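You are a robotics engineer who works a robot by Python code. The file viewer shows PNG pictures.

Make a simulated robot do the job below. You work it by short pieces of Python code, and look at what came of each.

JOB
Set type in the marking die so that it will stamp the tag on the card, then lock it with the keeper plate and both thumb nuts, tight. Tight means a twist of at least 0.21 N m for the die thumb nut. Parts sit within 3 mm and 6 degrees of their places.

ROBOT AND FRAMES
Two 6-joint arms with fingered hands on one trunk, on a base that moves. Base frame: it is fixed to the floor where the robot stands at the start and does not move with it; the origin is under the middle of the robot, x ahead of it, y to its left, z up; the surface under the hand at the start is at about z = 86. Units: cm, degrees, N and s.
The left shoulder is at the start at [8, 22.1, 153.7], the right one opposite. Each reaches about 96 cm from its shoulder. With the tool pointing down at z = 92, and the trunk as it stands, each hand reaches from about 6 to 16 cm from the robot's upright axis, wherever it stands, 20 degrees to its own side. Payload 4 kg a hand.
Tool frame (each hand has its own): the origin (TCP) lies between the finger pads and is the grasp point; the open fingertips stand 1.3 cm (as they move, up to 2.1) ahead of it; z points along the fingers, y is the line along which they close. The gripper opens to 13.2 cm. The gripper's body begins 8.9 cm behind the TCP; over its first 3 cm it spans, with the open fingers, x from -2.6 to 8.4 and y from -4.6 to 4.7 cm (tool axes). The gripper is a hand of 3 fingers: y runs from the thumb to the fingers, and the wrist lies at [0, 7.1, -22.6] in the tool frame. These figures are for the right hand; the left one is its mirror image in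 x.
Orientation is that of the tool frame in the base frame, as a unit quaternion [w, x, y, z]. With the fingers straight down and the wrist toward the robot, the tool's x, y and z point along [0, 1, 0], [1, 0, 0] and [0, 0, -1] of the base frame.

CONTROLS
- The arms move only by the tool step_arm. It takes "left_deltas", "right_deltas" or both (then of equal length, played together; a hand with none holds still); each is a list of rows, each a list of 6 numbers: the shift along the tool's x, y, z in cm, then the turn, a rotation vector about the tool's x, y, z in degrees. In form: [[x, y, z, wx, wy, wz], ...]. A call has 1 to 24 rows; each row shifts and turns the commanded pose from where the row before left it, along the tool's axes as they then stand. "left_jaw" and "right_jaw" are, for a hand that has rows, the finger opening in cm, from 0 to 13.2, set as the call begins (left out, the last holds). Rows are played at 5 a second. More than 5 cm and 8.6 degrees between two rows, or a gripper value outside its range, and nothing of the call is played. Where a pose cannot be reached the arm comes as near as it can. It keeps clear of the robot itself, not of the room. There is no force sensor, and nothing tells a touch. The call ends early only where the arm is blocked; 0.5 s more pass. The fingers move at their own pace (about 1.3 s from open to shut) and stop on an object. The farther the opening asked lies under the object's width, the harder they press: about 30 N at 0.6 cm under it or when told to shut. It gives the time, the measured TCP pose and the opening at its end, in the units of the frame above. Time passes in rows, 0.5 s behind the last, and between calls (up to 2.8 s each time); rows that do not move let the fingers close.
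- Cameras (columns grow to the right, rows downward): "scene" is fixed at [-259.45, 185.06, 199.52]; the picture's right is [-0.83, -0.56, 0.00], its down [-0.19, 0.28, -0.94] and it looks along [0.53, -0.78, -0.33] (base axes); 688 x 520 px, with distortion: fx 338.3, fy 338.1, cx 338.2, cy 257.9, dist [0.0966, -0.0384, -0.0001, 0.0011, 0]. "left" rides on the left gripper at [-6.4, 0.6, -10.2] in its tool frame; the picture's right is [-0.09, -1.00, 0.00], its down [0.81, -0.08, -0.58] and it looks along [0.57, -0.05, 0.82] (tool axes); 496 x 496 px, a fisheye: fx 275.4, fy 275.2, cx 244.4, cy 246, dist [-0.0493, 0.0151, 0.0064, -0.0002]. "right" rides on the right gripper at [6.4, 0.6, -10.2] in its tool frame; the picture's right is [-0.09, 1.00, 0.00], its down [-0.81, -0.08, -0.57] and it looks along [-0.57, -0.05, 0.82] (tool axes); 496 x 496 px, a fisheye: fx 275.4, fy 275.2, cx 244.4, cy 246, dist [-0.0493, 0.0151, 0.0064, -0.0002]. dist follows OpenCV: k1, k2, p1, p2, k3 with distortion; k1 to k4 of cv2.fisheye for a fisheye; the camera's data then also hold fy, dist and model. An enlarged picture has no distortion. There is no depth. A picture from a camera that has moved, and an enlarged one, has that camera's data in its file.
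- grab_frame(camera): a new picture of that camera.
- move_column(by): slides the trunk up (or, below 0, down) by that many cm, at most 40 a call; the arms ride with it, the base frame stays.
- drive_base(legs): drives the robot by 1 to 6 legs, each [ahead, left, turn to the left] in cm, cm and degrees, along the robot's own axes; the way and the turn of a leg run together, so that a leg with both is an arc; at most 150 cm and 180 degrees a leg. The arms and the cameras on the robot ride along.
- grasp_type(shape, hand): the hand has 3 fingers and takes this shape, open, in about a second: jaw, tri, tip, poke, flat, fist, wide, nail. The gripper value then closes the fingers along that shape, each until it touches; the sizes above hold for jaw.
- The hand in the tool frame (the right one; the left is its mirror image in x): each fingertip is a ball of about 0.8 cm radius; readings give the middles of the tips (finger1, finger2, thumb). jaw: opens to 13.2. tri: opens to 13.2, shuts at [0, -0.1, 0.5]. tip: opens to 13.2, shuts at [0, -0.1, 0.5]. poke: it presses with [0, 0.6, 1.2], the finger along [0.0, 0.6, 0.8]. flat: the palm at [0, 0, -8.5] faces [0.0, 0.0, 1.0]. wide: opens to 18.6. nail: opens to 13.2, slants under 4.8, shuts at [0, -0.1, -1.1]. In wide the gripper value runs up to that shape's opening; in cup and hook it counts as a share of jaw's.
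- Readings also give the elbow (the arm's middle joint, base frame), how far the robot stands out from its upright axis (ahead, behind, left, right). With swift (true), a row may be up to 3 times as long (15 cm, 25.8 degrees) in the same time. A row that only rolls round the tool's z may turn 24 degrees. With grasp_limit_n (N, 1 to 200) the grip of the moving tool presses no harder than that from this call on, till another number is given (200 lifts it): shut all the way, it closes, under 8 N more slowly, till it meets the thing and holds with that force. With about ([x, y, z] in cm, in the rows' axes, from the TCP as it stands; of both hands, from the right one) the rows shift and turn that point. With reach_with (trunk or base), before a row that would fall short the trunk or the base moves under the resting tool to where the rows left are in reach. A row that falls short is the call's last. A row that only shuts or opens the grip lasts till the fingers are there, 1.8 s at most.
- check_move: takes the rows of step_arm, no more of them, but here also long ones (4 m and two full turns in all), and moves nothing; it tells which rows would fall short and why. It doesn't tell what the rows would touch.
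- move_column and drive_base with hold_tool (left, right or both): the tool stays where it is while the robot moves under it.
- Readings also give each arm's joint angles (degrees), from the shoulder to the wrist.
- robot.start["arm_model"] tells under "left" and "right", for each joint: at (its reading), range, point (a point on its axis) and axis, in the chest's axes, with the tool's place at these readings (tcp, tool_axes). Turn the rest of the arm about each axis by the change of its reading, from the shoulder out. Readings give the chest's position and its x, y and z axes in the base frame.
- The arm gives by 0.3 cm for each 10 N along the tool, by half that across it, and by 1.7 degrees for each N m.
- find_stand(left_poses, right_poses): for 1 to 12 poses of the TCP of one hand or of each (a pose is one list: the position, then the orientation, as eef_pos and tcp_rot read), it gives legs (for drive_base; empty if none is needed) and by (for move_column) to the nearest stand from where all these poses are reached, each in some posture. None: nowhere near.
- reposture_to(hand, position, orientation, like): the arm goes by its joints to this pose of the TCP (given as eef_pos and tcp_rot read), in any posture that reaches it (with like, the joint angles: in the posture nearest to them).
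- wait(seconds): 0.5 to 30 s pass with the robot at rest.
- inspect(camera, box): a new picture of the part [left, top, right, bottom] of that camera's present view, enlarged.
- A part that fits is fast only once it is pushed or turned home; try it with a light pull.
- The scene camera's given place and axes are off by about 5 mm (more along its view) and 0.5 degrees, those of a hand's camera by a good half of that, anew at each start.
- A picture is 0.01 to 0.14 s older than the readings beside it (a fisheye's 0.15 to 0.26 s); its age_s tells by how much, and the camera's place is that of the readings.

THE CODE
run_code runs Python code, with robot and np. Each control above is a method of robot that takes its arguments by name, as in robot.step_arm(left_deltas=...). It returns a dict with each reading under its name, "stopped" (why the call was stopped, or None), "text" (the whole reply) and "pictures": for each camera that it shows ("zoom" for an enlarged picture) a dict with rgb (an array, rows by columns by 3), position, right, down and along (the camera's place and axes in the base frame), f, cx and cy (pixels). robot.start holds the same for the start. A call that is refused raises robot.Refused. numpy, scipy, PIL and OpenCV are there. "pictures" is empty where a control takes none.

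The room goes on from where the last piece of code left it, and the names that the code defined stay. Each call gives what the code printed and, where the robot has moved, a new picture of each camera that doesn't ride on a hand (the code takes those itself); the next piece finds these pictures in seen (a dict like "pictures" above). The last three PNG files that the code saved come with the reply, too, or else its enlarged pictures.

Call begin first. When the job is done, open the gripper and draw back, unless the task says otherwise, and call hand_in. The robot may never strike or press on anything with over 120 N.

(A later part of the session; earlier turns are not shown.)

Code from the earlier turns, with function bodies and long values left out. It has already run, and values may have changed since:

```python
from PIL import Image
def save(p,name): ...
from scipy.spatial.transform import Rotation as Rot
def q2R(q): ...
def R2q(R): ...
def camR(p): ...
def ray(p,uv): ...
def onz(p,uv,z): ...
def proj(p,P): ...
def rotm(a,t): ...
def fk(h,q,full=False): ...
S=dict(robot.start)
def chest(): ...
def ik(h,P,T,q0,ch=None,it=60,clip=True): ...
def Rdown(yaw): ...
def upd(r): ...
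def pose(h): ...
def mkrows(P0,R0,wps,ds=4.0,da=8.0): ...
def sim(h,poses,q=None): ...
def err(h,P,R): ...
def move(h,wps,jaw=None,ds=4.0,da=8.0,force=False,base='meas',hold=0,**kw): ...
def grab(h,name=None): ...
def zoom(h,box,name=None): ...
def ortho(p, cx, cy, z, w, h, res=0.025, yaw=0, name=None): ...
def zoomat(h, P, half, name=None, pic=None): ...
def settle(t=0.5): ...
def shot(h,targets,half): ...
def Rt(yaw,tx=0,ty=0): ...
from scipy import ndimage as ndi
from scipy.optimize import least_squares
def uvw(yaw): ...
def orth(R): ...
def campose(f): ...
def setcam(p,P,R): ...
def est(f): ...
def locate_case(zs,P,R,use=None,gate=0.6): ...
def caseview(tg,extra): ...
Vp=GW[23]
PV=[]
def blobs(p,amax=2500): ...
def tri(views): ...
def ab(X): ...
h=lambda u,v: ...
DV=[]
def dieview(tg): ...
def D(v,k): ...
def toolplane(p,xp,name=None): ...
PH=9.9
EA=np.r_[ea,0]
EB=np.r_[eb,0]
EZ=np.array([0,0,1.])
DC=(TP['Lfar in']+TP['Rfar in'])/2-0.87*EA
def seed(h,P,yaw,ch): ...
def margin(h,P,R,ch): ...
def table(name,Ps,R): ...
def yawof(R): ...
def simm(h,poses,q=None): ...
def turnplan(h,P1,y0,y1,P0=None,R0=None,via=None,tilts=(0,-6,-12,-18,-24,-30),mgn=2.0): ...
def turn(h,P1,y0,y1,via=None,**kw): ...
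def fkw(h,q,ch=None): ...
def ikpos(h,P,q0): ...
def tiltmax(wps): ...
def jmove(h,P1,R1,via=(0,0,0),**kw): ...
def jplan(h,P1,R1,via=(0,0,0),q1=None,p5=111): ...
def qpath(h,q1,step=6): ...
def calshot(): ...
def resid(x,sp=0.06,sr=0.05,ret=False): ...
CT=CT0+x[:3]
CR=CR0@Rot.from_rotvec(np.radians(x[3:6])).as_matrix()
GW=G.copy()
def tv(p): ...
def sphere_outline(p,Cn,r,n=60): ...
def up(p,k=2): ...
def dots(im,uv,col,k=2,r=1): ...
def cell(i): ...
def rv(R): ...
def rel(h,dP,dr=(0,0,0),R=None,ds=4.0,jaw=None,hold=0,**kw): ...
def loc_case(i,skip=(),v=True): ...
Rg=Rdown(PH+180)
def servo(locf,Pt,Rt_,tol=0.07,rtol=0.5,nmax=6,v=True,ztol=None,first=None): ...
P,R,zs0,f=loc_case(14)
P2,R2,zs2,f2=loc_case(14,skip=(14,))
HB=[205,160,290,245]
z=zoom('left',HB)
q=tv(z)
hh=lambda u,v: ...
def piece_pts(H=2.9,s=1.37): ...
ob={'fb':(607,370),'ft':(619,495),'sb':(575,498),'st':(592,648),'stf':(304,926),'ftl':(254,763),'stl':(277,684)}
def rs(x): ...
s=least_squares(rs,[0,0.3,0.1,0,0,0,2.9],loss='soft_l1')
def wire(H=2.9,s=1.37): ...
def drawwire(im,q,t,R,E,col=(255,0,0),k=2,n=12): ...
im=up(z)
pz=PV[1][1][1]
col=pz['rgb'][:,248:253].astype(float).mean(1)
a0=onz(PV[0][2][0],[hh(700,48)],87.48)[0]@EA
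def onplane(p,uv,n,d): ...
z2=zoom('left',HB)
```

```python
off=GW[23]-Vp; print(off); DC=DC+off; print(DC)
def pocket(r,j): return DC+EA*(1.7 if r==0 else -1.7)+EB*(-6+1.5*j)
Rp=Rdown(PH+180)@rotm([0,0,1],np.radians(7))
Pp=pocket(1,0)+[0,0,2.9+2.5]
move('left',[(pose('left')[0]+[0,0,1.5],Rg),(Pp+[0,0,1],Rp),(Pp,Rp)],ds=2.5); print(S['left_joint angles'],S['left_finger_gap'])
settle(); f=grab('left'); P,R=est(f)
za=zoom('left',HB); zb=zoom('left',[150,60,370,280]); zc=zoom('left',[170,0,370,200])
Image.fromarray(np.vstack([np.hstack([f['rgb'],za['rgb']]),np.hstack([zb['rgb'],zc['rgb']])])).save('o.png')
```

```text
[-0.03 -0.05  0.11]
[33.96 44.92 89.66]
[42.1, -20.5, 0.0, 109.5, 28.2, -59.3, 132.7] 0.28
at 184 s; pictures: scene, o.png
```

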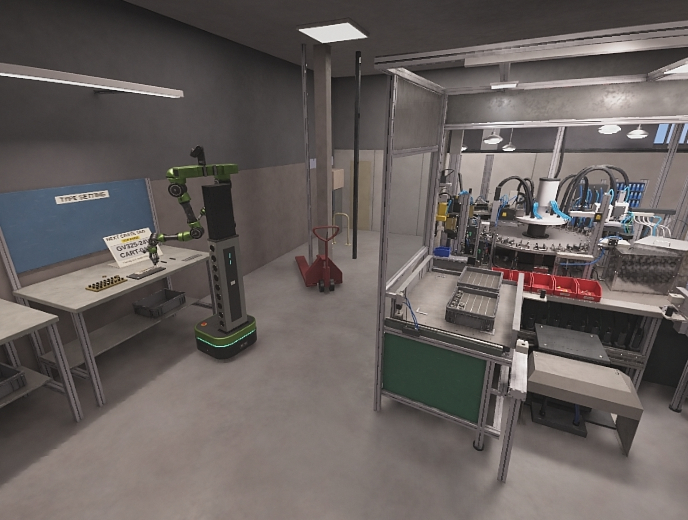

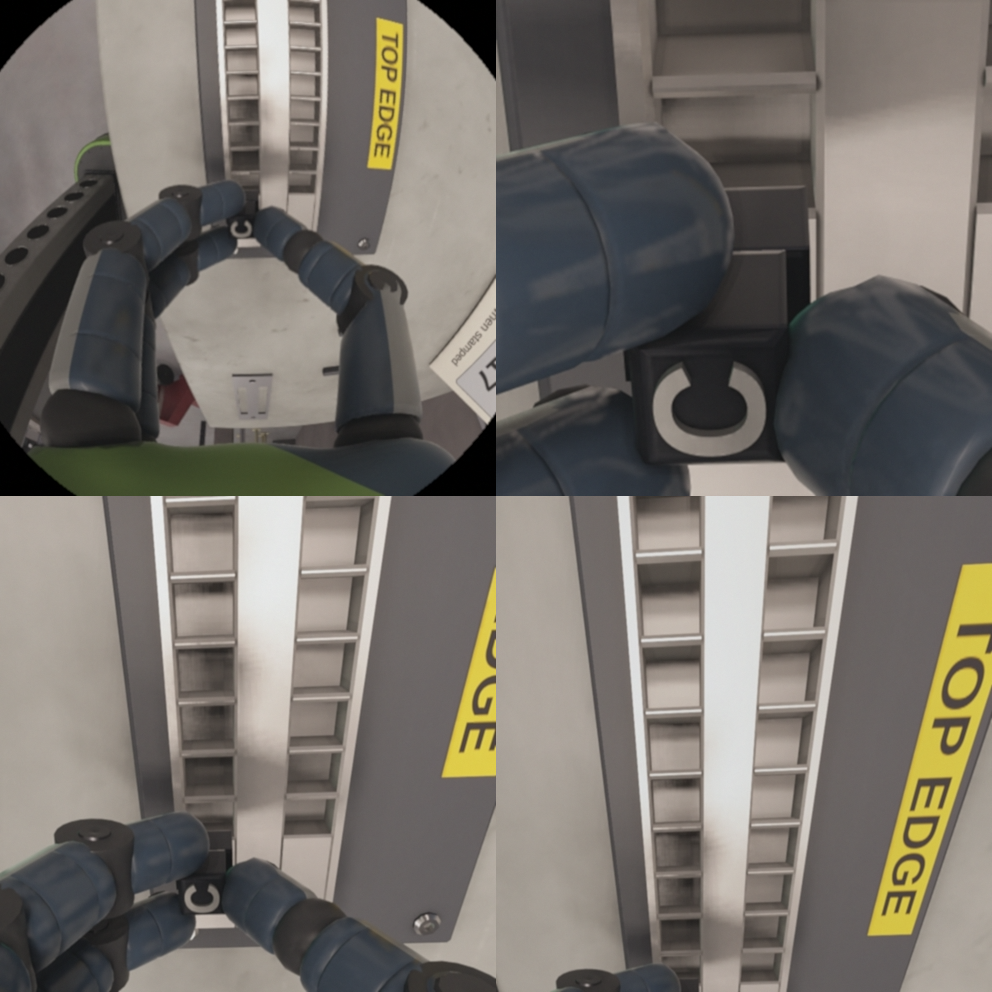

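```python
def caps(g):
    yf=-0.0+g/2+0.8; yt=-0.05-g/2-0.8; L=[]
    for x_ in(-1.15,1.25):
        L+=[((x_,yf,0.5),(x_,yf+1.7,-1.3),1.0),((x_,yf+1.7,-1.3),(x_,min(yf+3.0,7),-4.5),1.25),((x_,min(yf+3.0,7),-4.5),(x_,3.4,-9),1.4)]
    L+=[((0.05,yt,0.45),(0.05,yt-1.5,-1.3),1.05),((0.05,yt-1.5,-1.3),(0.05,max(yt-3.2,-7),-4.4),1.25),((0.05,max(yt-3.2,-7),-4.4),(0.05,-3.4,-9),1.4)]
    return L
def occluded(dirs_tool,g,held):
    L=caps(g)+([((0.1,0.2,0.1),(0.1,0.2,2.5),1.05)] if held else []); o=np.zeros(len(dirs_tool),bool)
    for a,b,r in L:
        Pn=np.array(a)+(np.array(b)-a)*np.linspace(0,1,8)[:,None]-CT; Ln=np.linalg.norm(Pn,axis=1)
        o|=((dirs_tool@Pn.T/Ln)>np.sqrt(np.maximum(1-(r/Ln)**2,0))).any(1)
    return o
def samp(img,uv):
    sh=uv.shape[:-1]; u=uv.reshape(-1,2)
    return ndi.map_coordinates(img,[u[:,1],u[:,0]],order=1,cval=np.nan).reshape(sh)
DM=dict(W=2.955,L=10.655,p=1.505,zl=-2.36,la0=7.1,la1=8.9,lb0=-5.5,lb1=5.5,pa0=-4.2,pa1=9.3,pb0=-13.,pb1=13.)
def DB(): return np.array([EA,EB,EZ]).T
def feats(M,filled=()):
    # (axis 0:a / 1:b, value, z, range of other coordinate, kind, polarity (+: bright at larger value), channel, name)
    F=[(0,M['W'],0,(-10.3,10.3),'s',-1,'g','W+'),(0,-M['W'],0,(-10.3,10.3),'s',1,'g','W-'),
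       (1,M['L'],0,(-2.7,2.7),'s',-1,'g','L+'),(1,-M['L'],0,(-2.7,2.7),'s',1,'g','L-'),
       (0,M['la0'],M['zl'],(M['lb0']+.3,M['lb1']-.3),'s',1,'y','la0'),(0,M['la1'],M['zl'],(M['lb0']+.3,M['lb1']-.3),'s',-1,'y','la1'),
       (1,M['lb0'],M['zl'],(M['la0']+.2,M['la1']-.2),'s',1,'y','lb0'),(1,M['lb1'],M['zl'],(M['la0']+.2,M['la1']-.2),'s',-1,'y','lb1')]
    for r,a in((0,1.7),(1,-1.7)):
        for k in range(8):
            F.append((1,(k-3.5)*M['p'],0,(a-0.55,a+0.55),'r',1,'g','r%d_%d'%(r,k)))
    return F
def die_obs(z,M,g,held,rng=0.25,filled=()):
    im=z['rgb'].astype(float); ch={'g':im.mean(2),'y':(im[...,0]+im[...,1])/2-im[...,2]}; B=DB(); O=[]
    t=np.arange(-rng-0.08,rng+0.081,0.01); cam=B.T@(z['position']-DC)
    for fi,(ax,val,zz,(o0,o1),kind,pol,c_,nm) in enumerate(feats(M)):
        if kind=='r':
            r,k=map(int,nm[1:].split('_'))
            if any((r,k+d) in filled for d in(-1,0,1,2)): continue
        elif zz==0 and (cam[ax]-val)*pol<-0.3: continue   # side face would show
        n=max(1,int(round((o1-o0)/(0.6 if c_=='y' and ax==1 else 1.1)))); e=np.linspace(o0,o1,n+1)
        for k in range(n):
            oo=np.linspace(e[k],e[k+1],9); Q=np.zeros((9,len(t),3)); Q[...,ax]=val+t[None]; Q[...,1-ax]=oo[:,None]; Q[...,2]=zz
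            Wd=DC+Q@B.T; cc=Wd[[0,0,-1,-1,4],[0,-1,0,-1,len(t)//2]]-z['position']; cc/=np.linalg.norm(cc,axis=1)[:,None]
            if (cc@z['along']).min()<0.2 or occluded(cc@z['R'],g,held).any(): continue
            pr=samp(ch[c_],proj(z,Wd).reshape(9,-1,2)).mean(0)
            if np.isnan(pr).any(): continue
            if kind=='s': sc=pol*ndi.gaussian_filter1d(pr,2,order=1); th=2.0
            else: sc=-ndi.gaussian_filter1d(pr,3.5,order=2); th=0.3
            j=8+np.argmax(sc[8:-8])
            if sc[j]<th or j in(8,len(t)-9): continue
            dj=0.5*(sc[j-1]-sc[j+1])/(sc[j-1]-2*sc[j]+sc[j+1]); X=Q[4,j].copy(); X[ax]+=dj*0.01
            d=camR(z).T@(DC+B@X-z['position']); O.append((fi,*(d/np.linalg.norm(d))))
    return np.array(O).reshape(-1,4)
def die_res(O,P,R,M):
    F=feats(M); B=DB(); o=B.T@(P+R@CT-DC); d=O[:,1:]@(B.T@R@CR).T; fi=O[:,0].astype(int)
    ax=np.array([f[0] for f in F])[fi]; val=np.array([f[1] for f in F])[fi]; zz=np.array([f[2] for f in F])[fi]
    X=o+d*((zz-o[2])/d[:,2])[:,None]; return X[np.arange(len(O)),ax]-val
for zz_ in (za,zb,zc,f): setcam(zz_,P,R)
DV.append((f,[zb,zc]))
for v in range(4):
    P_,R_=DV[v][0]['P'],DV[v][0]['R']
    for zz_ in DV[v][1]+[DV[v][0]]: setcam(zz_,P_,R_)
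im=ortho(DV[0][1][0],*(DC+3*EA)[:2],DC[2]-2.36,28,16,0.02,PH); Image.fromarray(im).save('o.png')
```

```text
at 184 s; pictures: o.png
```

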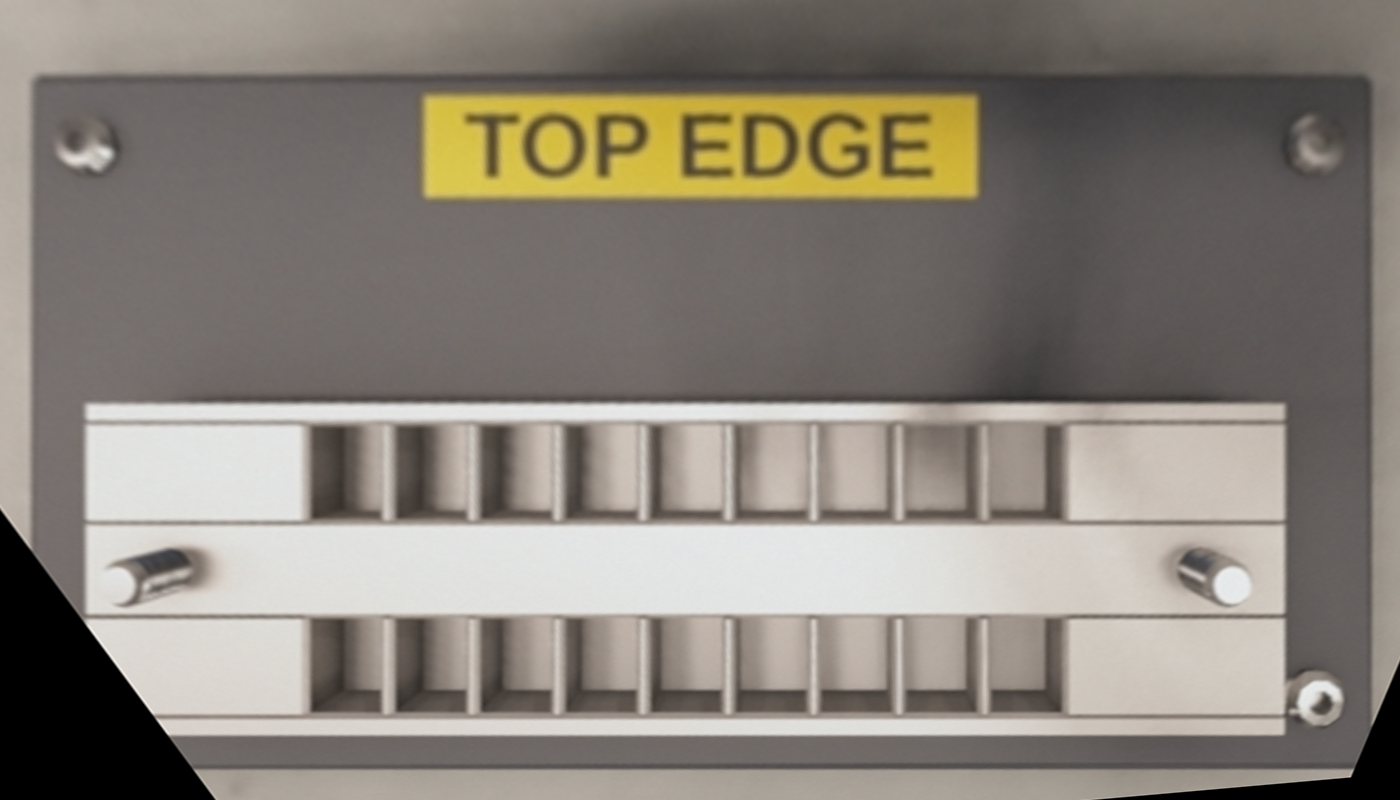

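```python
DM.update(la0=7.04,la1=9.12,lb0=-5.55,lb1=5.55)
DBOX=[[165,95,345,275],[190,0,420,230]]
def dieshot():
    settle(); f=grab('left'); P,R=est(f); zs=[zoom('left',b) for b in DBOX]
    for z in zs+[f]: setcam(z,P,R)
    return f,zs
for Pt in [pocket(0,8)+[0,0,5],pocket(1,4)+[0,0,4.5],pocket(1,0)+[0,0,4.2]]:
    move('left',[(Pt,Rp)],ds=2.5); DV.append(dieshot())
keys=['W','L','p','zl','la0','la1','lb0','lb1']
for it in range(2):
    OB=[np.vstack([die_obs(z,DM,13.2 if v<4 else 0.3,v>=4,0.3 if it==0 else 0.1) for z in DV[v][1]]) for v in range(len(DV))]; print([len(o) for o in OB])
    if it==0: PR=[(d[0]['P'].copy(),d[0]['R'].copy()) for d in DV]
    def rs(x,ret=False):
        M=dict(DM); M.update(zip(keys,x[:8])); dv=x[12:].reshape(-1,6); out=[]; ps=[]
        Rd=rotm([0,0,1],np.radians(x[11]))
        for v,(P,R) in enumerate(PR):
            P2=DC+Rd@(P+dv[v,:3]-DC)+x[8:11]; R2=Rd@Rot.from_rotvec(np.radians(dv[v,3:])).as_matrix()@R; out.append(die_res(OB[v],P2,R2,M)); ps.append((P2,R2))
        if ret: return out,ps,M
        return np.r_[np.concatenate(out)/0.01,(dv[:,:3]/0.06).ravel(),(dv[:,3:]/0.05).ravel()]
    s=least_squares(rs,np.r_[[DM[k] for k in keys],np.zeros(4+6*len(DV))],loss='soft_l1'); out,ps,M=rs(s.x,True); DM.update(M)
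    print(np.round(s.x[:12],3),[round(float(np.median(np.abs(o))),3) for o in out]); print(s.x[12:].reshape(-1,6))
    for v,(P,R) in enumerate(ps):
        for z in DV[v][1]+[DV[v][0]]: setcam(z,P,R)
F=feats(DM)
for v in range(len(DV)):
    nm=np.array([F[int(i)][-1][:1] if F[int(i)][4]=='r' else F[int(i)][-1] for i in OB[v][:,0]]); print(v,{k:round(float(np.median(out[v][nm==k])),3) for k in sorted(set(nm))})
```

```text
[108, 126, 148, 139, 87, 42, 81, 82]
[ 2.88 10.39  1.48 -2.32  6.9   8.9  -5.45  5.44 -0.   -0.08 -0.29  0.  ] [0.004, 0.005, 0.008, 0.003, 0.003, 0.012, 0.005, 0.003]
[[-0.13  0.09  0.05 -0.02 -0.08 -0.02]
 [ 0.19  0.14 -0.02  0.05 -0.   -0.  ]
 [ 0.04  0.19 -0.01 -0.14  0.08  0.02]
 [-0.01 -0.05 -0.04  0.05 -0.03 -0.05]
 [-0.02  0.    0.03 -0.02  0.05  0.  ]
 [-0.06 -0.16  0.07 -0.09  0.08  0.01]
 [ 0.04 -0.1  -0.03  0.08  0.08  0.11]
 [ 0.   -0.02 -0.03 -0.02 -0.   -0.03]]
[145, 122, 147, 138, 85, 45, 79, 79]
[ 2.89 10.44  1.49 -2.34  6.94  8.95 -5.48  5.47 -0.01 -0.07 -0.22 -0.  ] [0.003, 0.005, 0.008, 0.003, 0.003, 0.008, 0.006, 0.003]
[[-0.09  0.08  0.05 -0.03 -0.01 -0.01]
 [ 0.17  0.13 -0.02  0.04 -0.   -0.01]
 [ 0.05  0.14 -0.01 -0.13  0.08  0.03]
 [-0.01 -0.04 -0.03  0.05 -0.03 -0.06]
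 [-0.03 -0.    0.03 -0.02  0.04  0.01]
 [-0.05 -0.1   0.07 -0.09  0.07 -0.01]
 [ 0.03 -0.08 -0.03  0.07  0.07  0.12]
 [-0.   -0.02 -0.04 -0.03 -0.01 -0.03]]
0 {np.str_('L+'): 0.007, np.str_('L-'): -0.004, np.str_('W+'): -0.002, np.str_('W-'): 0.003, np.str_('la0'): 0.006, np.str_('la1'): -0.006, np.str_('lb0'): 0.004, np.str_('lb1'): 0.0, np.str_('r'): 0.001}
1 {np.str_('L+'): -0.003, np.str_('L-'): 0.0, np.str_('W+'): -0.0, np.str_('la0'): -0.015, np.str_('la1'): 0.004, np.str_('lb0'): 0.007, np.str_('lb1'): -0.001, np.str_('r'): -0.001}
2 {np.str_('L+'): 0.01, np.str_('L-'): 0.003, np.str_('W+'): -0.002, np.str_('W-'): -0.001, np.str_('la0'): -0.0, np.str_('la1'): 0.006, np.str_('lb0'): -0.0, np.str_('lb1'): -0.003, np.str_('r'): -0.006}
3 {np.str_('L+'): -0.001, np.str_('L-'): -0.008, np.str_('W+'): 0.0, np.str_('W-'): 0.001, np.str_('la0'): -0.002, np.str_('la1'): -0.004, np.str_('lb0'): 0.003, np.str_('lb1'): 0.003, np.str_('r'): -0.001}
4 {np.str_('W+'): -0.002, np.str_('W-'): 0.001, np.str_('la0'): 0.004, np.str_('la1'): -0.005, np.str_('lb0'): 0.0, np.str_('lb1'): -0.003, np.str_('r'): -0.001}
5 {np.str_('W+'): -0.001, np.str_('W-'): -0.001, np.str_('la0'): 0.001, np.str_('la1'): 0.002, np.str_('lb1'): -0.011, np.str_('r'): 0.033}
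6 {np.str_('L+'): -0.006, np.str_('W+'): 0.003, np.str_('W-'): -0.005, np.str_('la0'): -0.007, np.str_('la1'): 0.004, np.str_('lb0'): -0.019, np.str_('lb1'): 0.01, np.str_('r'): 0.008}
7 {np.str_('W+'): 0.003, np.str_('W-'): -0.006, np.str_('la0'): -0.003, np.str_('la1'): 0.002, np.str_('lb0'): 0.004, np.str_('lb1'): -0.002, np.str_('r'): -0.002}
at 189 s; pictures: scene, 497_zoom.png, 501_zoom.png, 502_zoom.png
```

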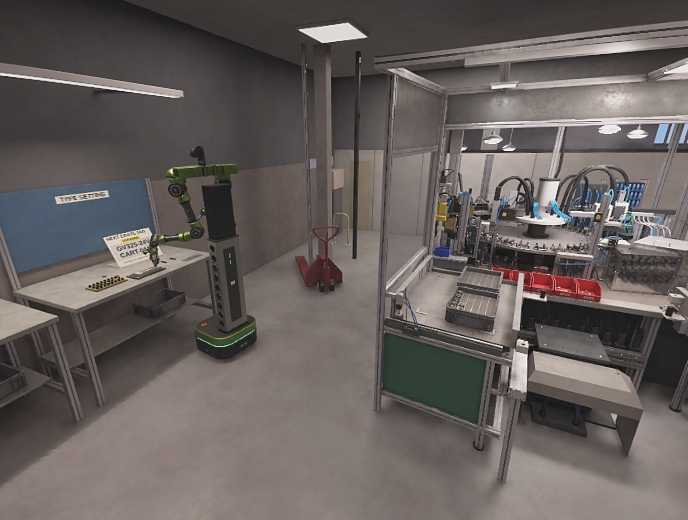

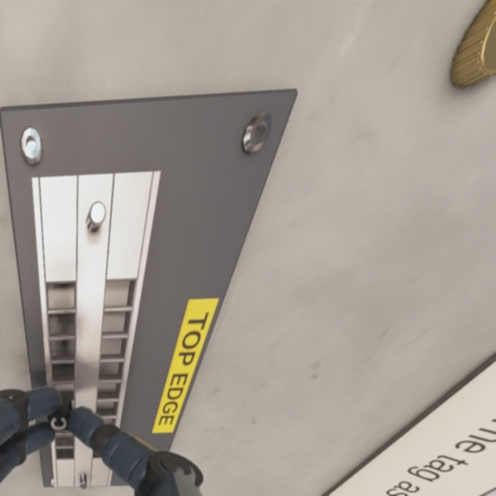

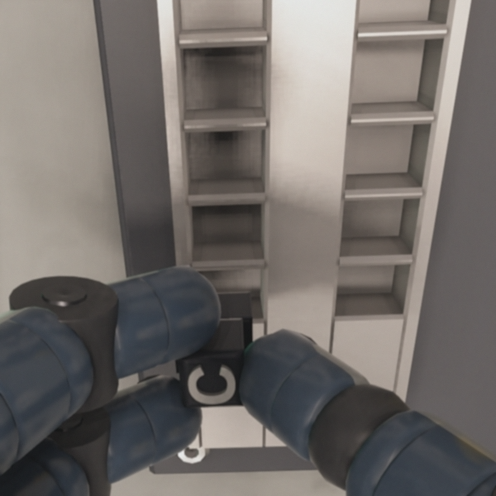

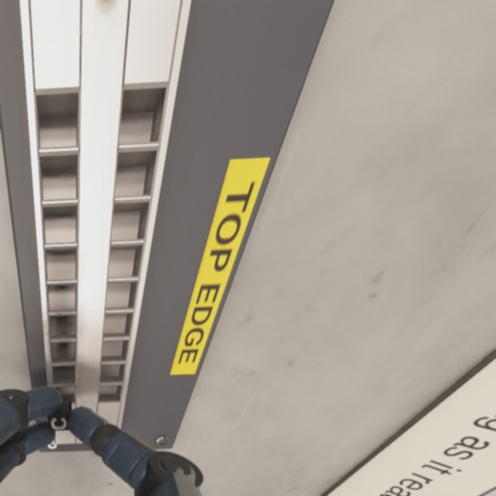

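```python
DM.update(p=1.5); keys=['W','L','zl','la0','la1','lb0','lb1']
def rs(x,ret=False):
    M=dict(DM); M.update(zip(keys,x[:7])); dv=x[12:].reshape(-1,6); out=[]; ps=[]
    Rd=rotm([0,0,1],np.radians(x[11]))
    for v,(P,R) in enumerate(PR):
        P2=DC+Rd@(P+dv[v,:3]-DC)+x[8:11]; R2=Rd@Rot.from_rotvec(np.radians(dv[v,3:])).as_matrix()@R; out.append(die_res(OB[v],P2,R2,M)); ps.append((P2,R2))
    if ret: return out,ps,M
    return np.r_[np.concatenate(out)/0.01,(dv[:,:3]/0.06).ravel(),(dv[:,3:]/0.05).ravel(),x[7]]
s=least_squares(rs,np.r_[[DM[k] for k in keys],np.zeros(5+6*len(DV))],loss='soft_l1'); out,ps,M=rs(s.x,True); DM.update(M); print(np.round(s.x[:12],3))
DC=DC-s.x[8:11]; print(DC)
for v,(P,R) in enumerate(ps):
    for z in DV[v][1]+[DV[v][0]]: setcam(z,P-s.x[8:11],R)
def loc_die(g=0.3,held=True,v=False,boxes=None):
    settle(); f=grab('left'); P,R=est(f)
    if boxes is None:
        setcam(f,P,R); c=proj(f,DC+8*EA+DM['zl']*EZ)[0]; uv=proj(f,[DC+a*EA+b*EB+DM['zl']*EZ for a in(6.5,9.5) for b in(-6,6)])
        lo=np.clip(uv.min(0),0,495);hi=np.clip(uv.max(0),0,495); boxes=[DBOX[0],[lo[0],lo[1],hi[0],hi[1]]]
    zs=[zoom('left',b) for b in boxes]; P2,R2=P,R
    for rng in (0.3,0.1):
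        for z in zs: setcam(z,P2,R2)
        O=np.vstack([die_obs(z,DM,g,held,rng,FILLED) for z in zs])
        def rs(x): return np.r_[die_res(O,P+x[:3],Rot.from_rotvec(np.radians(x[3:])).as_matrix()@R,DM)/0.01,x[:3]/0.15,x[3:]/0.07]
        s=least_squares(rs,np.r_[P2-P,0,0,0],loss='soft_l1'); s=least_squares(rs,s.x,loss='cauchy'); P2=P+s.x[:3]; R2=Rot.from_rotvec(np.radians(s.x[3:])).as_matrix()@R
    for z in zs+[f]: setcam(z,P2,R2)
    e=np.median(np.abs(s.fun[:-6]))*0.01
    if v or e>0.012 or len(O)<25 or np.abs(s.x[:3]).max()>0.3: print('  die n',len(O),'e',round(e,3),s.x)
    return P2,R2,zs,f
FILLED=set()
P,R,zs,f=loc_die(v=True)
def grid(im,res,a0=0,b0=0,As=(),Bs=()):
    H,W=im.shape[:2]
    for a in As: y=int(round(H/2-(a-a0)/res)); im[y,::6]=(255,0,0)
    for b in Bs: x_=int(round(W/2-(b-b0)/res)); im[::6,x_]=(255,0,0)
    return im
ims=[grid(ortho(z,*(DC+b0*EB)[:2],DC[2],7,6.4,0.01,PH),0.01,0,b0,(-2.5,-0.9,0.9,2.5),[b for b in np.arange(-6.75,7,1.5) if abs(b-b0)<3.4]) for z,b0 in[(zs[0],-4),(DV[0][1][2],-4),(DV[3][1][1],4),(DV[1][1][1],4)]]
Image.fromarray(np.vstack([np.hstack(ims[:2]),np.hstack(ims[2:])])).save('o.png')
```

```text
[ 2.92 10.52 -2.35  6.99  9.01 -5.51  5.51 -0.   -0.02 -0.06 -0.1  -0.  ]
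[33.98 44.98 89.76]
  die n 58 e 0.003 [ 0.   -0.08  0.   -0.02 -0.01 -0.03]
at 190 s; pictures: scene, o.png
```

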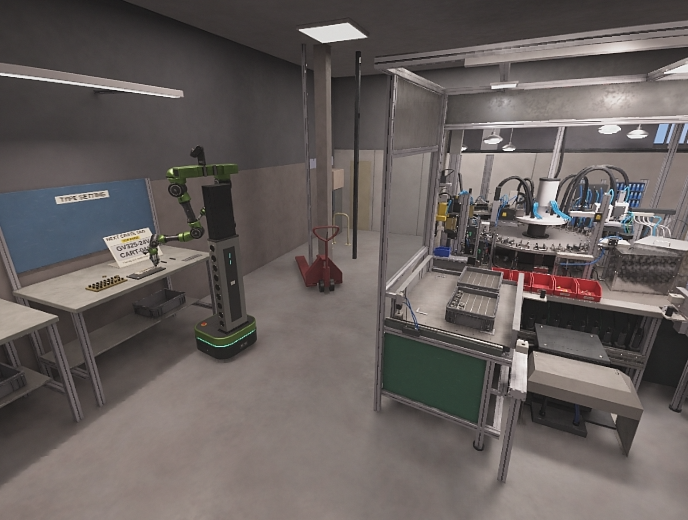

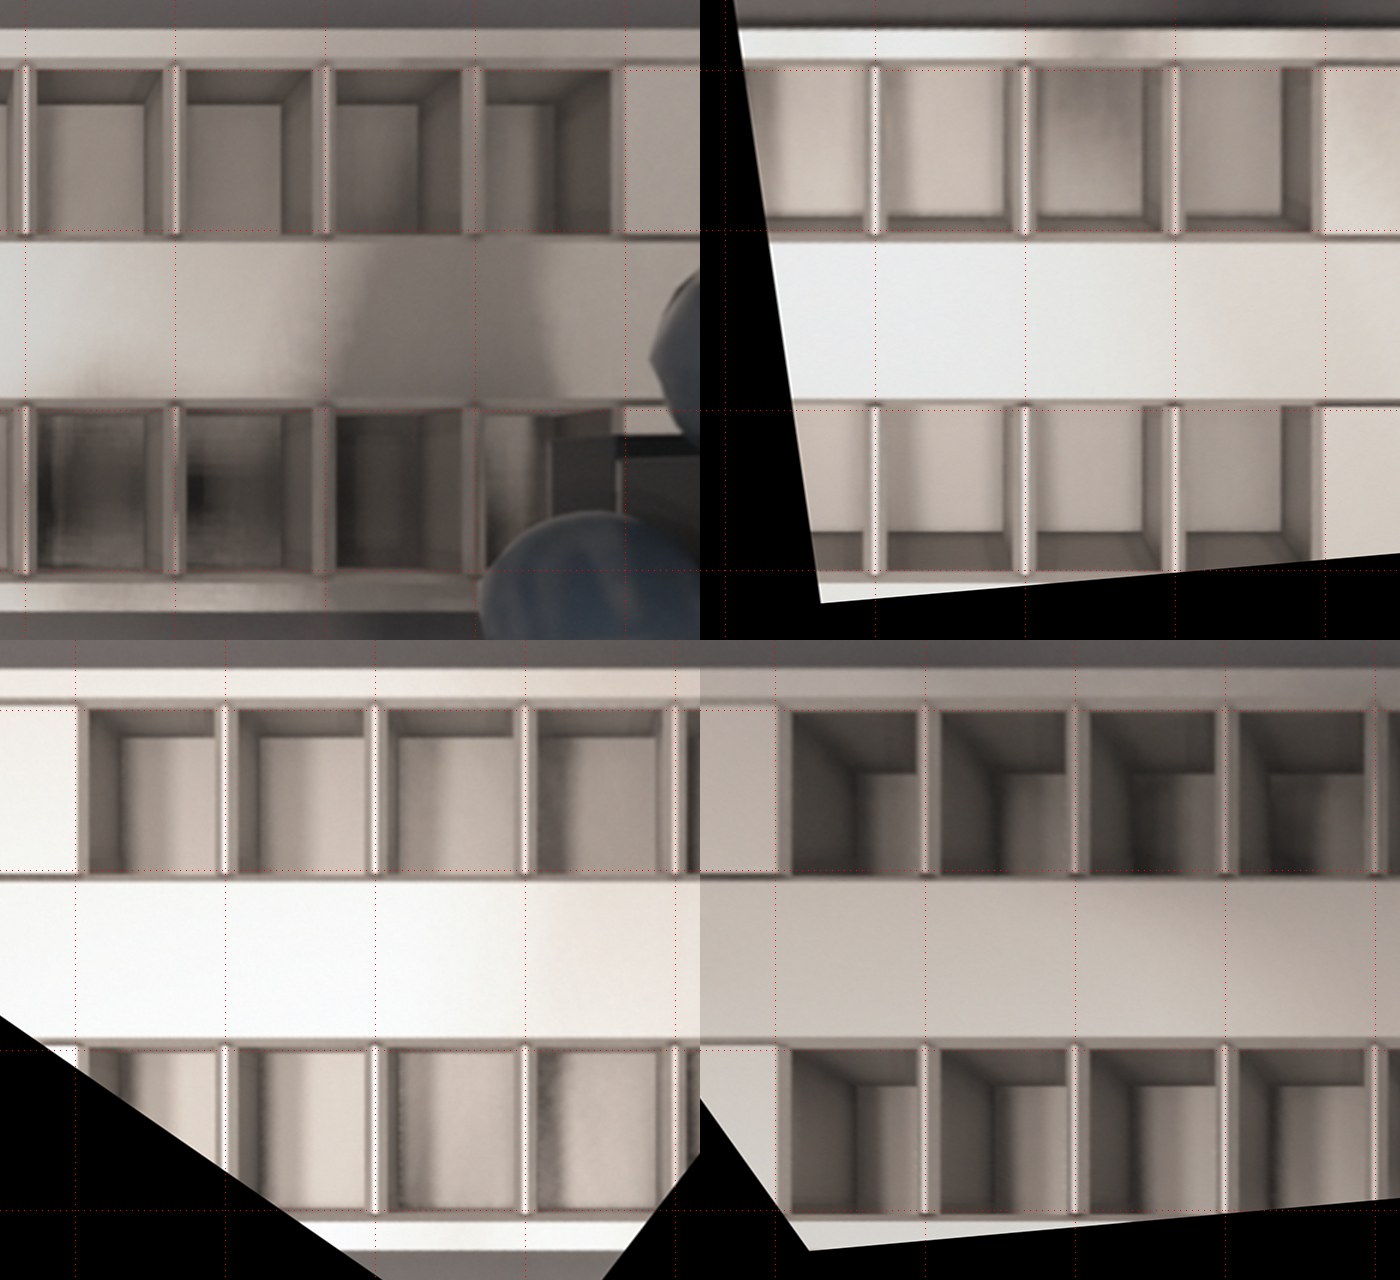

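```python
def glyph_template(z,i,yaw):
    # contour points of the glyph in the piece frame (axes = tool axes at this yaw, origin stem top centre)
    Rg=Rdown(yaw); res=0.005; t=np.arange(-0.65,0.651,res); X,Y=np.meshgrid(t,t,indexing='ij')
    c0=cell(i)+0.2*EZ; W=c0+X[...,None]*Rg[:,0]+Y[...,None]*Rg[:,1]
    g=samp(z['rgb'].min(2).astype(float),proj(z,W).reshape(*X.shape,2)); g=ndi.gaussian_filter(np.nan_to_num(g,nan=50),1.0)
    hi=np.percentile(g[40:-40,40:-40],95); lo=np.percentile(g[40:-40,40:-40],25); th=lo+0.6*(hi-lo)
    lab,n=ndi.label(g>th); edge=set(np.r_[lab[0],lab[-1],lab[:,0],lab[:,-1]])
    k=max((k for k in range(1,n+1) if k not in edge),key=lambda k:(lab==k).sum()); m=lab==k
    ii,jj=np.nonzero(m); cen=np.array([(t[ii.min()]+t[ii.max()])/2,(t[jj.min()]+t[jj.max()])/2])
    b=m&~ndi.binary_erosion(m); ii,jj=np.nonzero(b); ms=ndi.gaussian_filter(m.astype(float),3); gx,gy=np.gradient(ms)
    N=-np.c_[gx[ii,jj],gy[ii,jj]]; N/=np.linalg.norm(N,axis=1)[:,None]+1e-9
    Pn=(np.c_[t[ii],t[jj]]+N*res/2-cen)*0.996; sel=np.random.default_rng(0).permutation(len(Pn))[:160]
    ii,jj=np.nonzero(m)
    return dict(P=Pn[sel],N=N[sel],cen=cen,cent=np.array([t[ii].mean(),t[jj].mean()])-cen,size=(np.ptp(t[ii]),np.ptp(t[jj])))
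HP=2.7; HS=1.37
def pedges():
    E=[((-0.6,-0.75,HP),(-0.6,0.1,HP),(0,0,1),12),((-0.6,-0.8,HS+0.1),(-0.6,-0.8,HP-0.1),(0,-1,0),8),((-0.55,-0.8,HS),(0.3,-0.8,HS),(0,-1,0),6),
       ((0.6,-0.55,0),(0.6,0.3,0),(1,0,0),10),((0.2,0.8,HS),(0.55,0.8,HS),(0,1,0),3)]
    Pn=np.vstack([np.array(a)+(np.array(b)-a)*np.linspace(0,1,n)[:,None] for a,b,nn,n in E])
    Dn=np.vstack([[np.subtract(b,a)/np.linalg.norm(np.subtract(b,a))]*n for a,b,nn,n in E]); Nn=np.vstack([[nn]*n for a,b,nn,n in E]).astype(float)
    return Pn,Dn,Nn,np.concatenate([[k]*e[3] for k,e in enumerate(E)])
def xR(x): return Rot.from_rotvec(np.radians(x[3:6])).as_matrix()
def track(z,T,x0=None,v=False):
    q=tv(z); im=z['rgb'].astype(float); mn=ndi.gaussian_filter(im.min(2),0.7); gr=ndi.gaussian_filter(im.mean(2),0.7); bl=ndi.gaussian_filter(im[...,2]-im[...,0],1.5)
    G3=np.c_[T['P'],np.full(len(T['P']),-0.2)]; GN=np.c_[T['N'],np.zeros(len(G3))]; GD=np.c_[-T['N'][:,1],T['N'][:,0],np.zeros(len(G3))]
    EP,ED,EN,EK=pedges()
    def pr(x,Pn): return proj(q,x[:3]+Pn@xR(x).T)
    def nrm(x,Pn,Dn,Nn):
        a=pr(x,Pn); d=pr(x,Pn+0.01*Dn)-a; n=np.c_[d[:,1],-d[:,0]]; n/=np.linalg.norm(n,axis=1)[:,None]
        return a,n*np.sign(((pr(x,Pn+0.01*Nn)-a)*n).sum(1))[:,None]
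    x=np.array([0.1,0.2,0.15,0,0,0.]) if x0 is None else np.array(x0,float)
    if x0 is None:
        best=(-1e9,x)
        for yw in np.arange(-24,25,4):
            for dx in np.arange(-0.3,0.31,0.05):
                for dy in np.arange(-0.4,0.41,0.05):
                    xx=x+[dx,dy,0,0,0,yw]; a=pr(xx,np.vstack([G3[:60]-0.04*GN[:60],G3[:60]+0.04*GN[:60]])); vv=samp(mn,a); sc=np.nanmean(vv[:60]-vv[60:])
                    if sc>best[0]: best=(sc,xx)
        x=best[1]
    for it,(rg_,re_) in enumerate([(9,0),(6,28),(4,10),(3,5),(3,4)]):
        a,n=nrm(x,G3,GD,GN); t=np.arange(-rg_,rg_+0.1,0.5); pf=samp(mn,a[:,None]+t[None,:,None]*n[:,None])
        hi=np.nanpercentile(samp(mn,a-4*n),60); lo=np.nanpercentile(samp(mn,a+6*n),30); th=lo+0.6*(hi-lo); gi=[];go=[]
        for k in range(len(a)):
            c=np.nonzero((pf[k,:-1]>=th)&(pf[k,1:]<th))[0]
            if len(c): j=c[np.argmin(np.abs(t[c]))]; gi.append(k); go.append(a[k]+n[k]*(t[j]+0.5*(pf[k,j]-th)/(pf[k,j]-pf[k,j+1])))
        go=np.array(go); gn=n[gi]; ei=[];eo=[]
        a,n=nrm(x,EP,ED,EN)
        if re_:
            t=np.arange(-re_-4,re_+4.1,0.5); uv=a[:,None]+t[None,:,None]*n[:,None]; pf=samp(gr,uv); pb=samp(bl,uv)
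            for k in range(len(a)):
                if np.isnan(pf[k]).any(): continue
                d=np.gradient(ndi.gaussian_filter1d(pf[k],1.5)); 
                ok=np.zeros(len(t),bool); ok[8:-8]=(pf[k,:-16]<85)&(pb[k,:-16]<13)&(pb[k,16:]<9)&(pf[k,16:]-pf[k,:-16]>18)
                if not ok.any(): continue
                j=np.argmax(np.where(ok,d,-9))
                if not(d[j]>=d[j-1] and d[j]>=d[j+1]): continue
                ei.append(k); eo.append(a[k]+n[k]*(t[j]+0.25*(d[j-1]-d[j+1])/(d[j-1]-2*d[j]+d[j+1]-1e-9)))
        eo=np.array(eo).reshape(-1,2); en=n[ei]
        def rs(x): return np.r_[((pr(x,G3[gi])-go)*gn).sum(1)/0.8,((pr(x,EP[ei])-eo)*en).sum(1)/0.5 if len(ei) else [],(x[2]-0.15)/0.15,x[3:5]/(5 if it else 0.5)]
        s=least_squares(rs,x,loss='soft_l1' if it<3 else 'cauchy'); x=s.x
    ng=len(gi); info=dict(ng=ng,eg=round(float(np.median(np.abs(s.fun[:ng]))*0.8),2),ne=np.bincount(EK[ei],minlength=5).tolist(),ee=round(float(np.median(np.abs(s.fun[ng:-3]))*0.5),2) if len(ei) else None)
    if v: print('  piece',np.round(x,2),'bottom',np.round(x[:3]+xR(x)@[0,0,HP],2),info)
    return x,info
def overlay(z,T,x,k=2):
    im=up(z,k); q=tv(z); drawwire(im,q,x[:3],xR(x),wire(HP,HS),k=k); dots(im,proj(q,x[:3]+np.c_[T['P'],np.full(len(T['P']),-0.2)]@xR(x).T),(0,200,0),k); return im
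T14=glyph_template(zs0[0],14,PH+180); print(T14['cen'],T14['size'])
z3=zoom('left',HB)
for zz_ in (z2,za,z3): xx,info=track(zz_,T14,v=True)
Image.fromarray(overlay(z3,T14,xx)).save('o.png')
```

```text
[0.01 0.06] (np.float64(0.7750000000000006), np.float64(0.8500000000000009))
  piece [ 0.02  0.24  0.01  0.62  0.77 -5.41] bottom [0.06 0.21 2.71] {'ng': 160, 'eg': 0.16, 'ne': [10, 8, 4, 9, 2], 'ee': 0.5}
  piece [ 0.02  0.24  0.02  0.81  1.17 -5.6 ] bottom [0.07 0.2  2.72] {'ng': 160, 'eg': 0.17, 'ne': [6, 6, 3, 9, 2], 'ee': 0.86}
  piece [ 0.02  0.19  0.02  0.73  1.67 -7.13] bottom [0.09 0.16 2.72] {'ng': 160, 'eg': 0.23, 'ne': [9, 1, 5, 9, 2], 'ee': 0.41}
at 190 s; pictures: o.png
```

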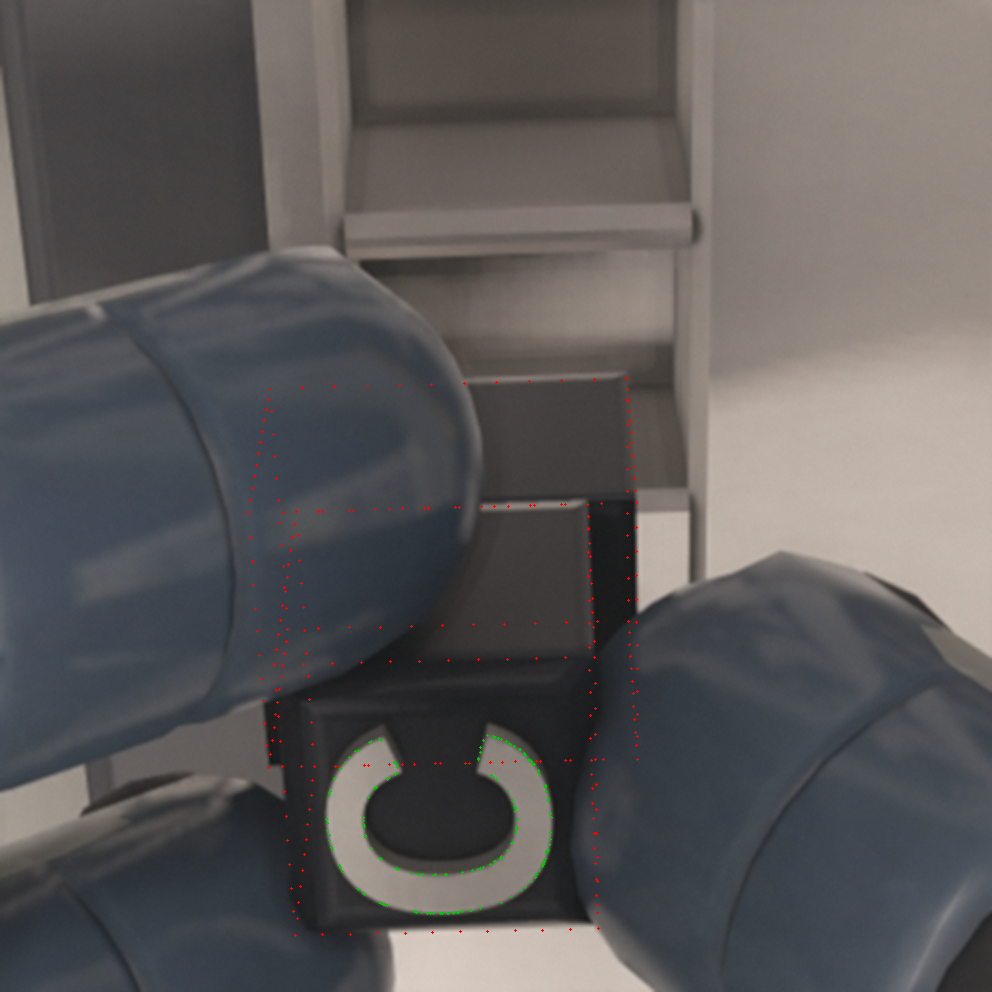

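```python
RP=Rdown(PH+180)
HELD={'T':T14,'x':xx}
def loc_both(v=False):
    P,R,zs,f=loc_die(g=max(S['left_finger_gap'],0.2)); z=zoom('left',HB); setcam(z,P,R)
    x,info=track(z,HELD['T'],HELD['x'])
    if info['ng']<120 or info['eg']>0.6: x,info=track(z,HELD['T'])
    HELD.update(x=x,info=info,z=z,P=P,R=R,zs=zs,f=f)
    return P+R@(x[:3]+xR(x)@[0,0,HP]),R@xR(x)
def dfr(d): return np.round(DB().T@d,2)
def servo_piece(Pt,tol=0.05,ztol=0.08,rtol=1.0,nmax=8,v=True):
    for k in range(nmax+1):
        Pb,Rb=loc_both(); d=Pt-Pb; dr=rv(RP@Rb.T); dd=DB().T@d
        if v: print('   d',dfr(d),'r',np.round(dr,1),'hand',np.round(HELD['x'],2),HELD['info']['ne'],HELD['info']['ee'],S['left_finger_gap'])
        if np.abs(dd[:2]).max()<tol and abs(d[2])<ztol and np.abs(dr).max()<rtol: return True
        if k==nmax: break
        if np.abs(dr).max()>rtol:
            dR=Rot.from_rotvec(np.radians(dr*0.9)).as_matrix(); arm=Pb-HELD['P']; rel('left',d-(dR@arm-arm),dr*0.9,HELD['R'],ds=1.0)
        else:
            g=1.0 if np.abs(dd[:2]).max()>0.2 else 0.7; st=d*g; st[2]=d[2]*(1 if abs(d[2])>0.2 else 0.7)
            if np.linalg.norm(st)<0.06: st[2]+=0.05*np.sign(d[2])
            rel('left',st,R=HELD['R'],ds=0.6)
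    return False
pk=pocket(1,0)
print(servo_piece(pk+[0,0,1.5],tol=0.12,ztol=0.3))
print(servo_piece(pk+[0,0,0.3]))
Image.fromarray(overlay(HELD['z'],T14,HELD['x'])).save('o.png')
```

```text
d [ 0.34 -0.01  0.08] r [ 1.4  1.1 -0.1] hand [ 0.02  0.19  0.02  0.73  1.66 -7.06] [9, 1, 3, 9, 2] 0.37 0.35
   d [-0.07  0.04  0.13] r [ 0.1  0.3 -0. ] hand [ 0.03  0.19  0.03  0.78  1.61 -7.05] [8, 8, 3, 9, 2] 0.2 0.35
True
   d [-0.07  0.04 -1.07] r [ 0.   0.3 -0. ] hand [ 0.03  0.19  0.03  0.78  1.59 -7.03] [8, 8, 3, 9, 2] 0.18 0.35
   d [ 0.03  0.19 -0.06] r [0.  0.3 0. ] hand [ 0.03  0.19  0.03  0.78  1.56 -6.98] [8, 8, 3, 10, 2] 0.53 0.35
   d [-0.02  0.1   0.  ] r [0.  0.3 0.2] hand [ 0.03  0.19  0.04  0.75  1.54 -6.8 ] [7, 6, 3, 9, 2] 0.32 0.35
   d [-0.08 -0.21 -0.06] r [-3.  -0.5 -0.2] hand [-0.06  0.2  -0.09  0.29 -1.48 -7.18] [9, 6, 4, 10, 2] 0.35 0.35
   d [0.01 0.18 0.09] r [2.5 0.5 0.4] hand [ 0.04  0.19  0.04  0.78  1.49 -7.08] [8, 8, 3, 10, 2] 0.46 0.35
   d [-0.1  -0.34 -0.11] r [-3.   0.2  0.4] hand [-0.08  0.2  -0.12  1.13 -1.66 -6.58] [9, 7, 4, 9, 2] 0.76 0.35
   d [0.03 0.21 0.07] r [2.4 2.  1.5] hand [ 0.    0.19 -0.01  2.79  1.33 -4.93] [4, 8, 1, 5, 1] 0.67 0.35
   d [ 0.05 -0.23 -0.13] r [-3.3 -3.1 -0.4] hand [-0.1   0.21 -0.15  0.11 -2.64 -5.42] [10, 4, 4, 9, 0] 0.82 0.35
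   d [-0.    0.35  0.16] r [ 3.8  0.7 -1.4] hand [ 0.03  0.2   0.04  0.79  1.5  -7.06] [4, 8, 3, 10, 2] 0.5 0.35
False
at 200 s; pictures: scene, o.png
```

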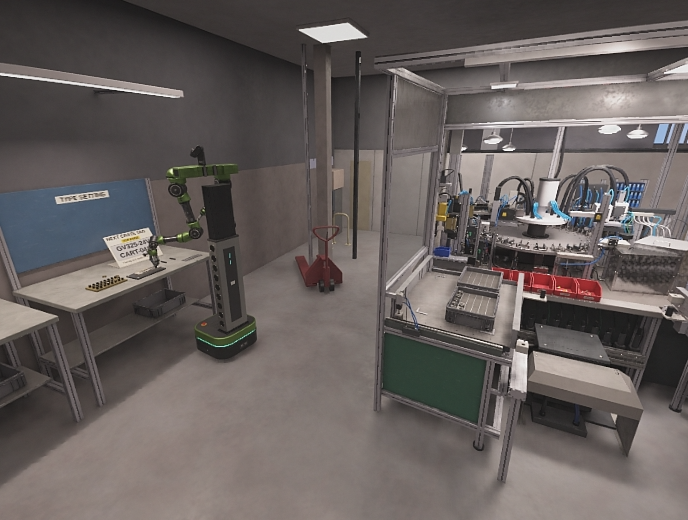

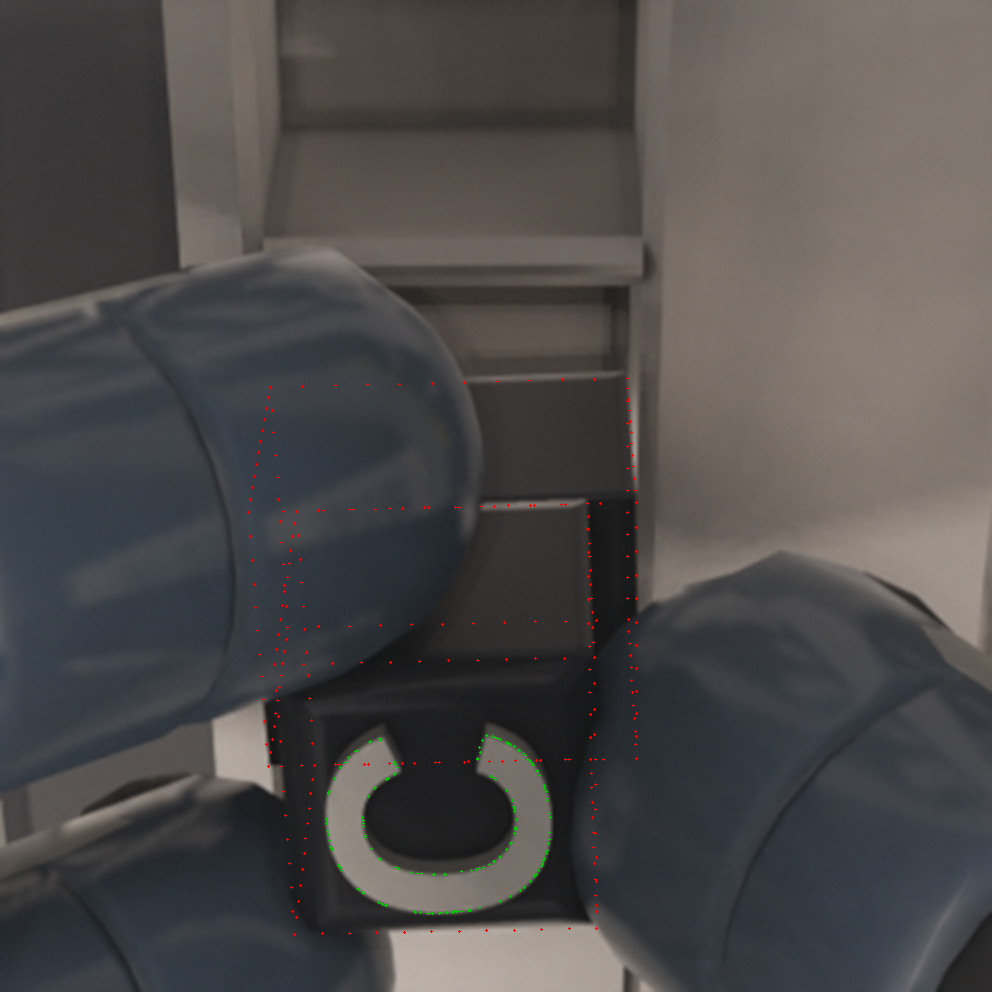

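```python
def track(z,T,x0=None,v=False,inc=False,z0=0.05):
    q=tv(z); im=z['rgb'].astype(float); mn=ndi.gaussian_filter(im.min(2),0.7); gr=ndi.gaussian_filter(im.mean(2),0.7); bl=ndi.gaussian_filter(im[...,2]-im[...,0],1.5)
    G3=np.c_[T['P'],np.full(len(T['P']),-0.2)]; GN=np.c_[T['N'],np.zeros(len(G3))]; GD=np.c_[-T['N'][:,1],T['N'][:,0],np.zeros(len(G3))]
    EP,ED,EN,EK=pedges()
    def pr(x,Pn): return proj(q,x[:3]+Pn@xR(x).T)
    def nrm(x,Pn,Dn,Nn):
        a=pr(x,Pn); d=pr(x,Pn+0.01*Dn)-a; n=np.c_[d[:,1],-d[:,0]]; n/=np.linalg.norm(n,axis=1)[:,None]
        return a,n*np.sign(((pr(x,Pn+0.01*Nn)-a)*n).sum(1))[:,None]
    x=np.array([0.05,0.2,z0,0,0,0.]) if x0 is None else np.array(x0,float)
    xp=x.copy()
    if not inc:
        best=(-1e9,x)
        for yw in np.arange(-24,25,4):
            for dx in np.arange(-0.3,0.31,0.05):
                for dy in np.arange(-0.4,0.41,0.05):
                    xx=x+[dx,dy,0,0,0,yw]; a=pr(xx,np.vstack([G3[:60]-0.04*GN[:60],G3[:60]+0.04*GN[:60]])); vv=samp(mn,a); sc=np.nanmean(vv[:60]-vv[60:])
                    if sc>best[0]: best=(sc,xx)
        x=best[1]
    sched=[(12,0),(6,0),(4,5),(3,3)] if inc else [(9,0),(6,40),(4,12),(3,5),(3,4)]
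    for it,(rg_,re_) in enumerate(sched):
        a,n=nrm(x,G3,GD,GN); t=np.arange(-rg_,rg_+0.1,0.5); pf=samp(mn,a[:,None]+t[None,:,None]*n[:,None])
        hi=np.nanpercentile(samp(mn,a-4*n),70); lo=np.nanpercentile(samp(mn,a+6*n),30); th=lo+0.6*(hi-lo); gi=[];go=[]
        for k in range(len(a)):
            c=np.nonzero((pf[k,:-1]>=th)&(pf[k,1:]<th))[0]
            if len(c): j=c[np.argmin(np.abs(t[c]))]; gi.append(k); go.append(a[k]+n[k]*(t[j]+0.5*(pf[k,j]-th)/(pf[k,j]-pf[k,j+1])))
        go=np.array(go).reshape(-1,2); gn=n[gi]; ei=[];eo=[]
        a,n=nrm(x,EP,ED,EN)
        if re_:
            t=np.arange(-re_-4,re_+4.1,0.5); uv=a[:,None]+t[None,:,None]*n[:,None]; pf=samp(gr,uv); pb=samp(bl,uv)
            for k in range(len(a)):
                if np.isnan(pf[k]).any(): continue
                d=np.gradient(ndi.gaussian_filter1d(pf[k],1.5)); 
                ok=np.zeros(len(t),bool); ok[8:-8]=(pf[k,:-16]<90)&(pb[k,:-16]<13)&(pb[k,16:]<9)&(pf[k,16:]-pf[k,:-16]>18)
                if not ok.any(): continue
                j=np.argmax(np.where(ok,d,-9))
                if not(d[j]>=d[j-1] and d[j]>=d[j+1]): continue
                ei.append(k); eo.append(a[k]+n[k]*(t[j]+0.25*(d[j-1]-d[j+1])/(d[j-1]-2*d[j]+d[j+1]-1e-9)))
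        eo=np.array(eo).reshape(-1,2); en=n[ei]
        st=(0.3 if re_ else 0.05) if inc else (5 if it else 0.2); sz=0.01 if inc else 0.02
        def rs(x): return np.r_[((pr(x,G3[gi])-go)*gn).sum(1)/0.8,((pr(x,EP[ei])-eo)*en).sum(1)/0.5 if len(ei) else [],(x[2]-xp[2])/sz,(x[3:5]-xp[3:5])/st]
        s=least_squares(rs,x,loss='soft_l1'); x=s.x
    ng=len(gi); info=dict(ng=ng,eg=round(float(np.median(np.abs(s.fun[:ng]))*0.8),2),ne=np.bincount(EK[ei].astype(int),minlength=5).tolist(),ee=round(float(np.median(np.abs(s.fun[ng:-3]))*0.5),2) if len(ei) else None)
    if v: print('  piece',np.round(x,2),'bottom',np.round(x[:3]+xR(x)@[0,0,HP],2),info)
    return x,info
def loc_both(v=False):
    P,R,zs,f=loc_die(g=max(S['left_finger_gap'],0.2)); z=zoom('left',HB); setcam(z,P,R)
    x,info=track(z,HELD['T'],HELD['x'],inc=True)
    HELD.update(x=x,info=info,z=z,P=P,R=R,zs=zs,f=f)
    if info['ng']<110 or info['eg']>0.8: raise RuntimeError('lost the piece %s %s'%(x,info))
    return P+R@(x[:3]+xR(x)@[0,0,HP]),R@xR(x)
print(servo_piece(pk+[0,0,0.3]))
Image.fromarray(overlay(HELD['z'],T14,HELD['x'])).save('o.png')
```

```text
d [-0.01  0.35  0.17] r [ 3.7  0.7 -1.3] hand [ 0.04  0.2   0.05  0.76  1.45 -6.91] [6, 8, 3, 8, 2] 0.47 0.35
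   d [ 0.04 -0.16  0.01] r [-0.8  0.3 -0.3] hand [ 0.03  0.2   0.04  0.69  0.38 -6.99] [0, 8, 3, 8, 2] 0.54 0.35
   d [ 0.03 -0.13 -0.03] r [-1.2  0.2 -0.6] hand [ 0.01  0.2   0.01  0.6  -0.09 -7.35] [0, 8, 4, 10, 2] 0.54 0.35
   d [-0.02  0.07  0.03] r [ 0.  -0.2 -0.1] hand [ 0.01  0.2   0.01  0.6  -0.26 -7.39] [0, 5, 3, 10, 2] 0.64 0.35
   d [ 0.01  0.01 -0.02] r [-0.  -0.2 -0.4] hand [ 0.    0.2   0.    0.6  -0.34 -7.64] [0, 7, 4, 10, 2] 0.51 0.35
True
at 205 s; pictures: scene, o.png
```

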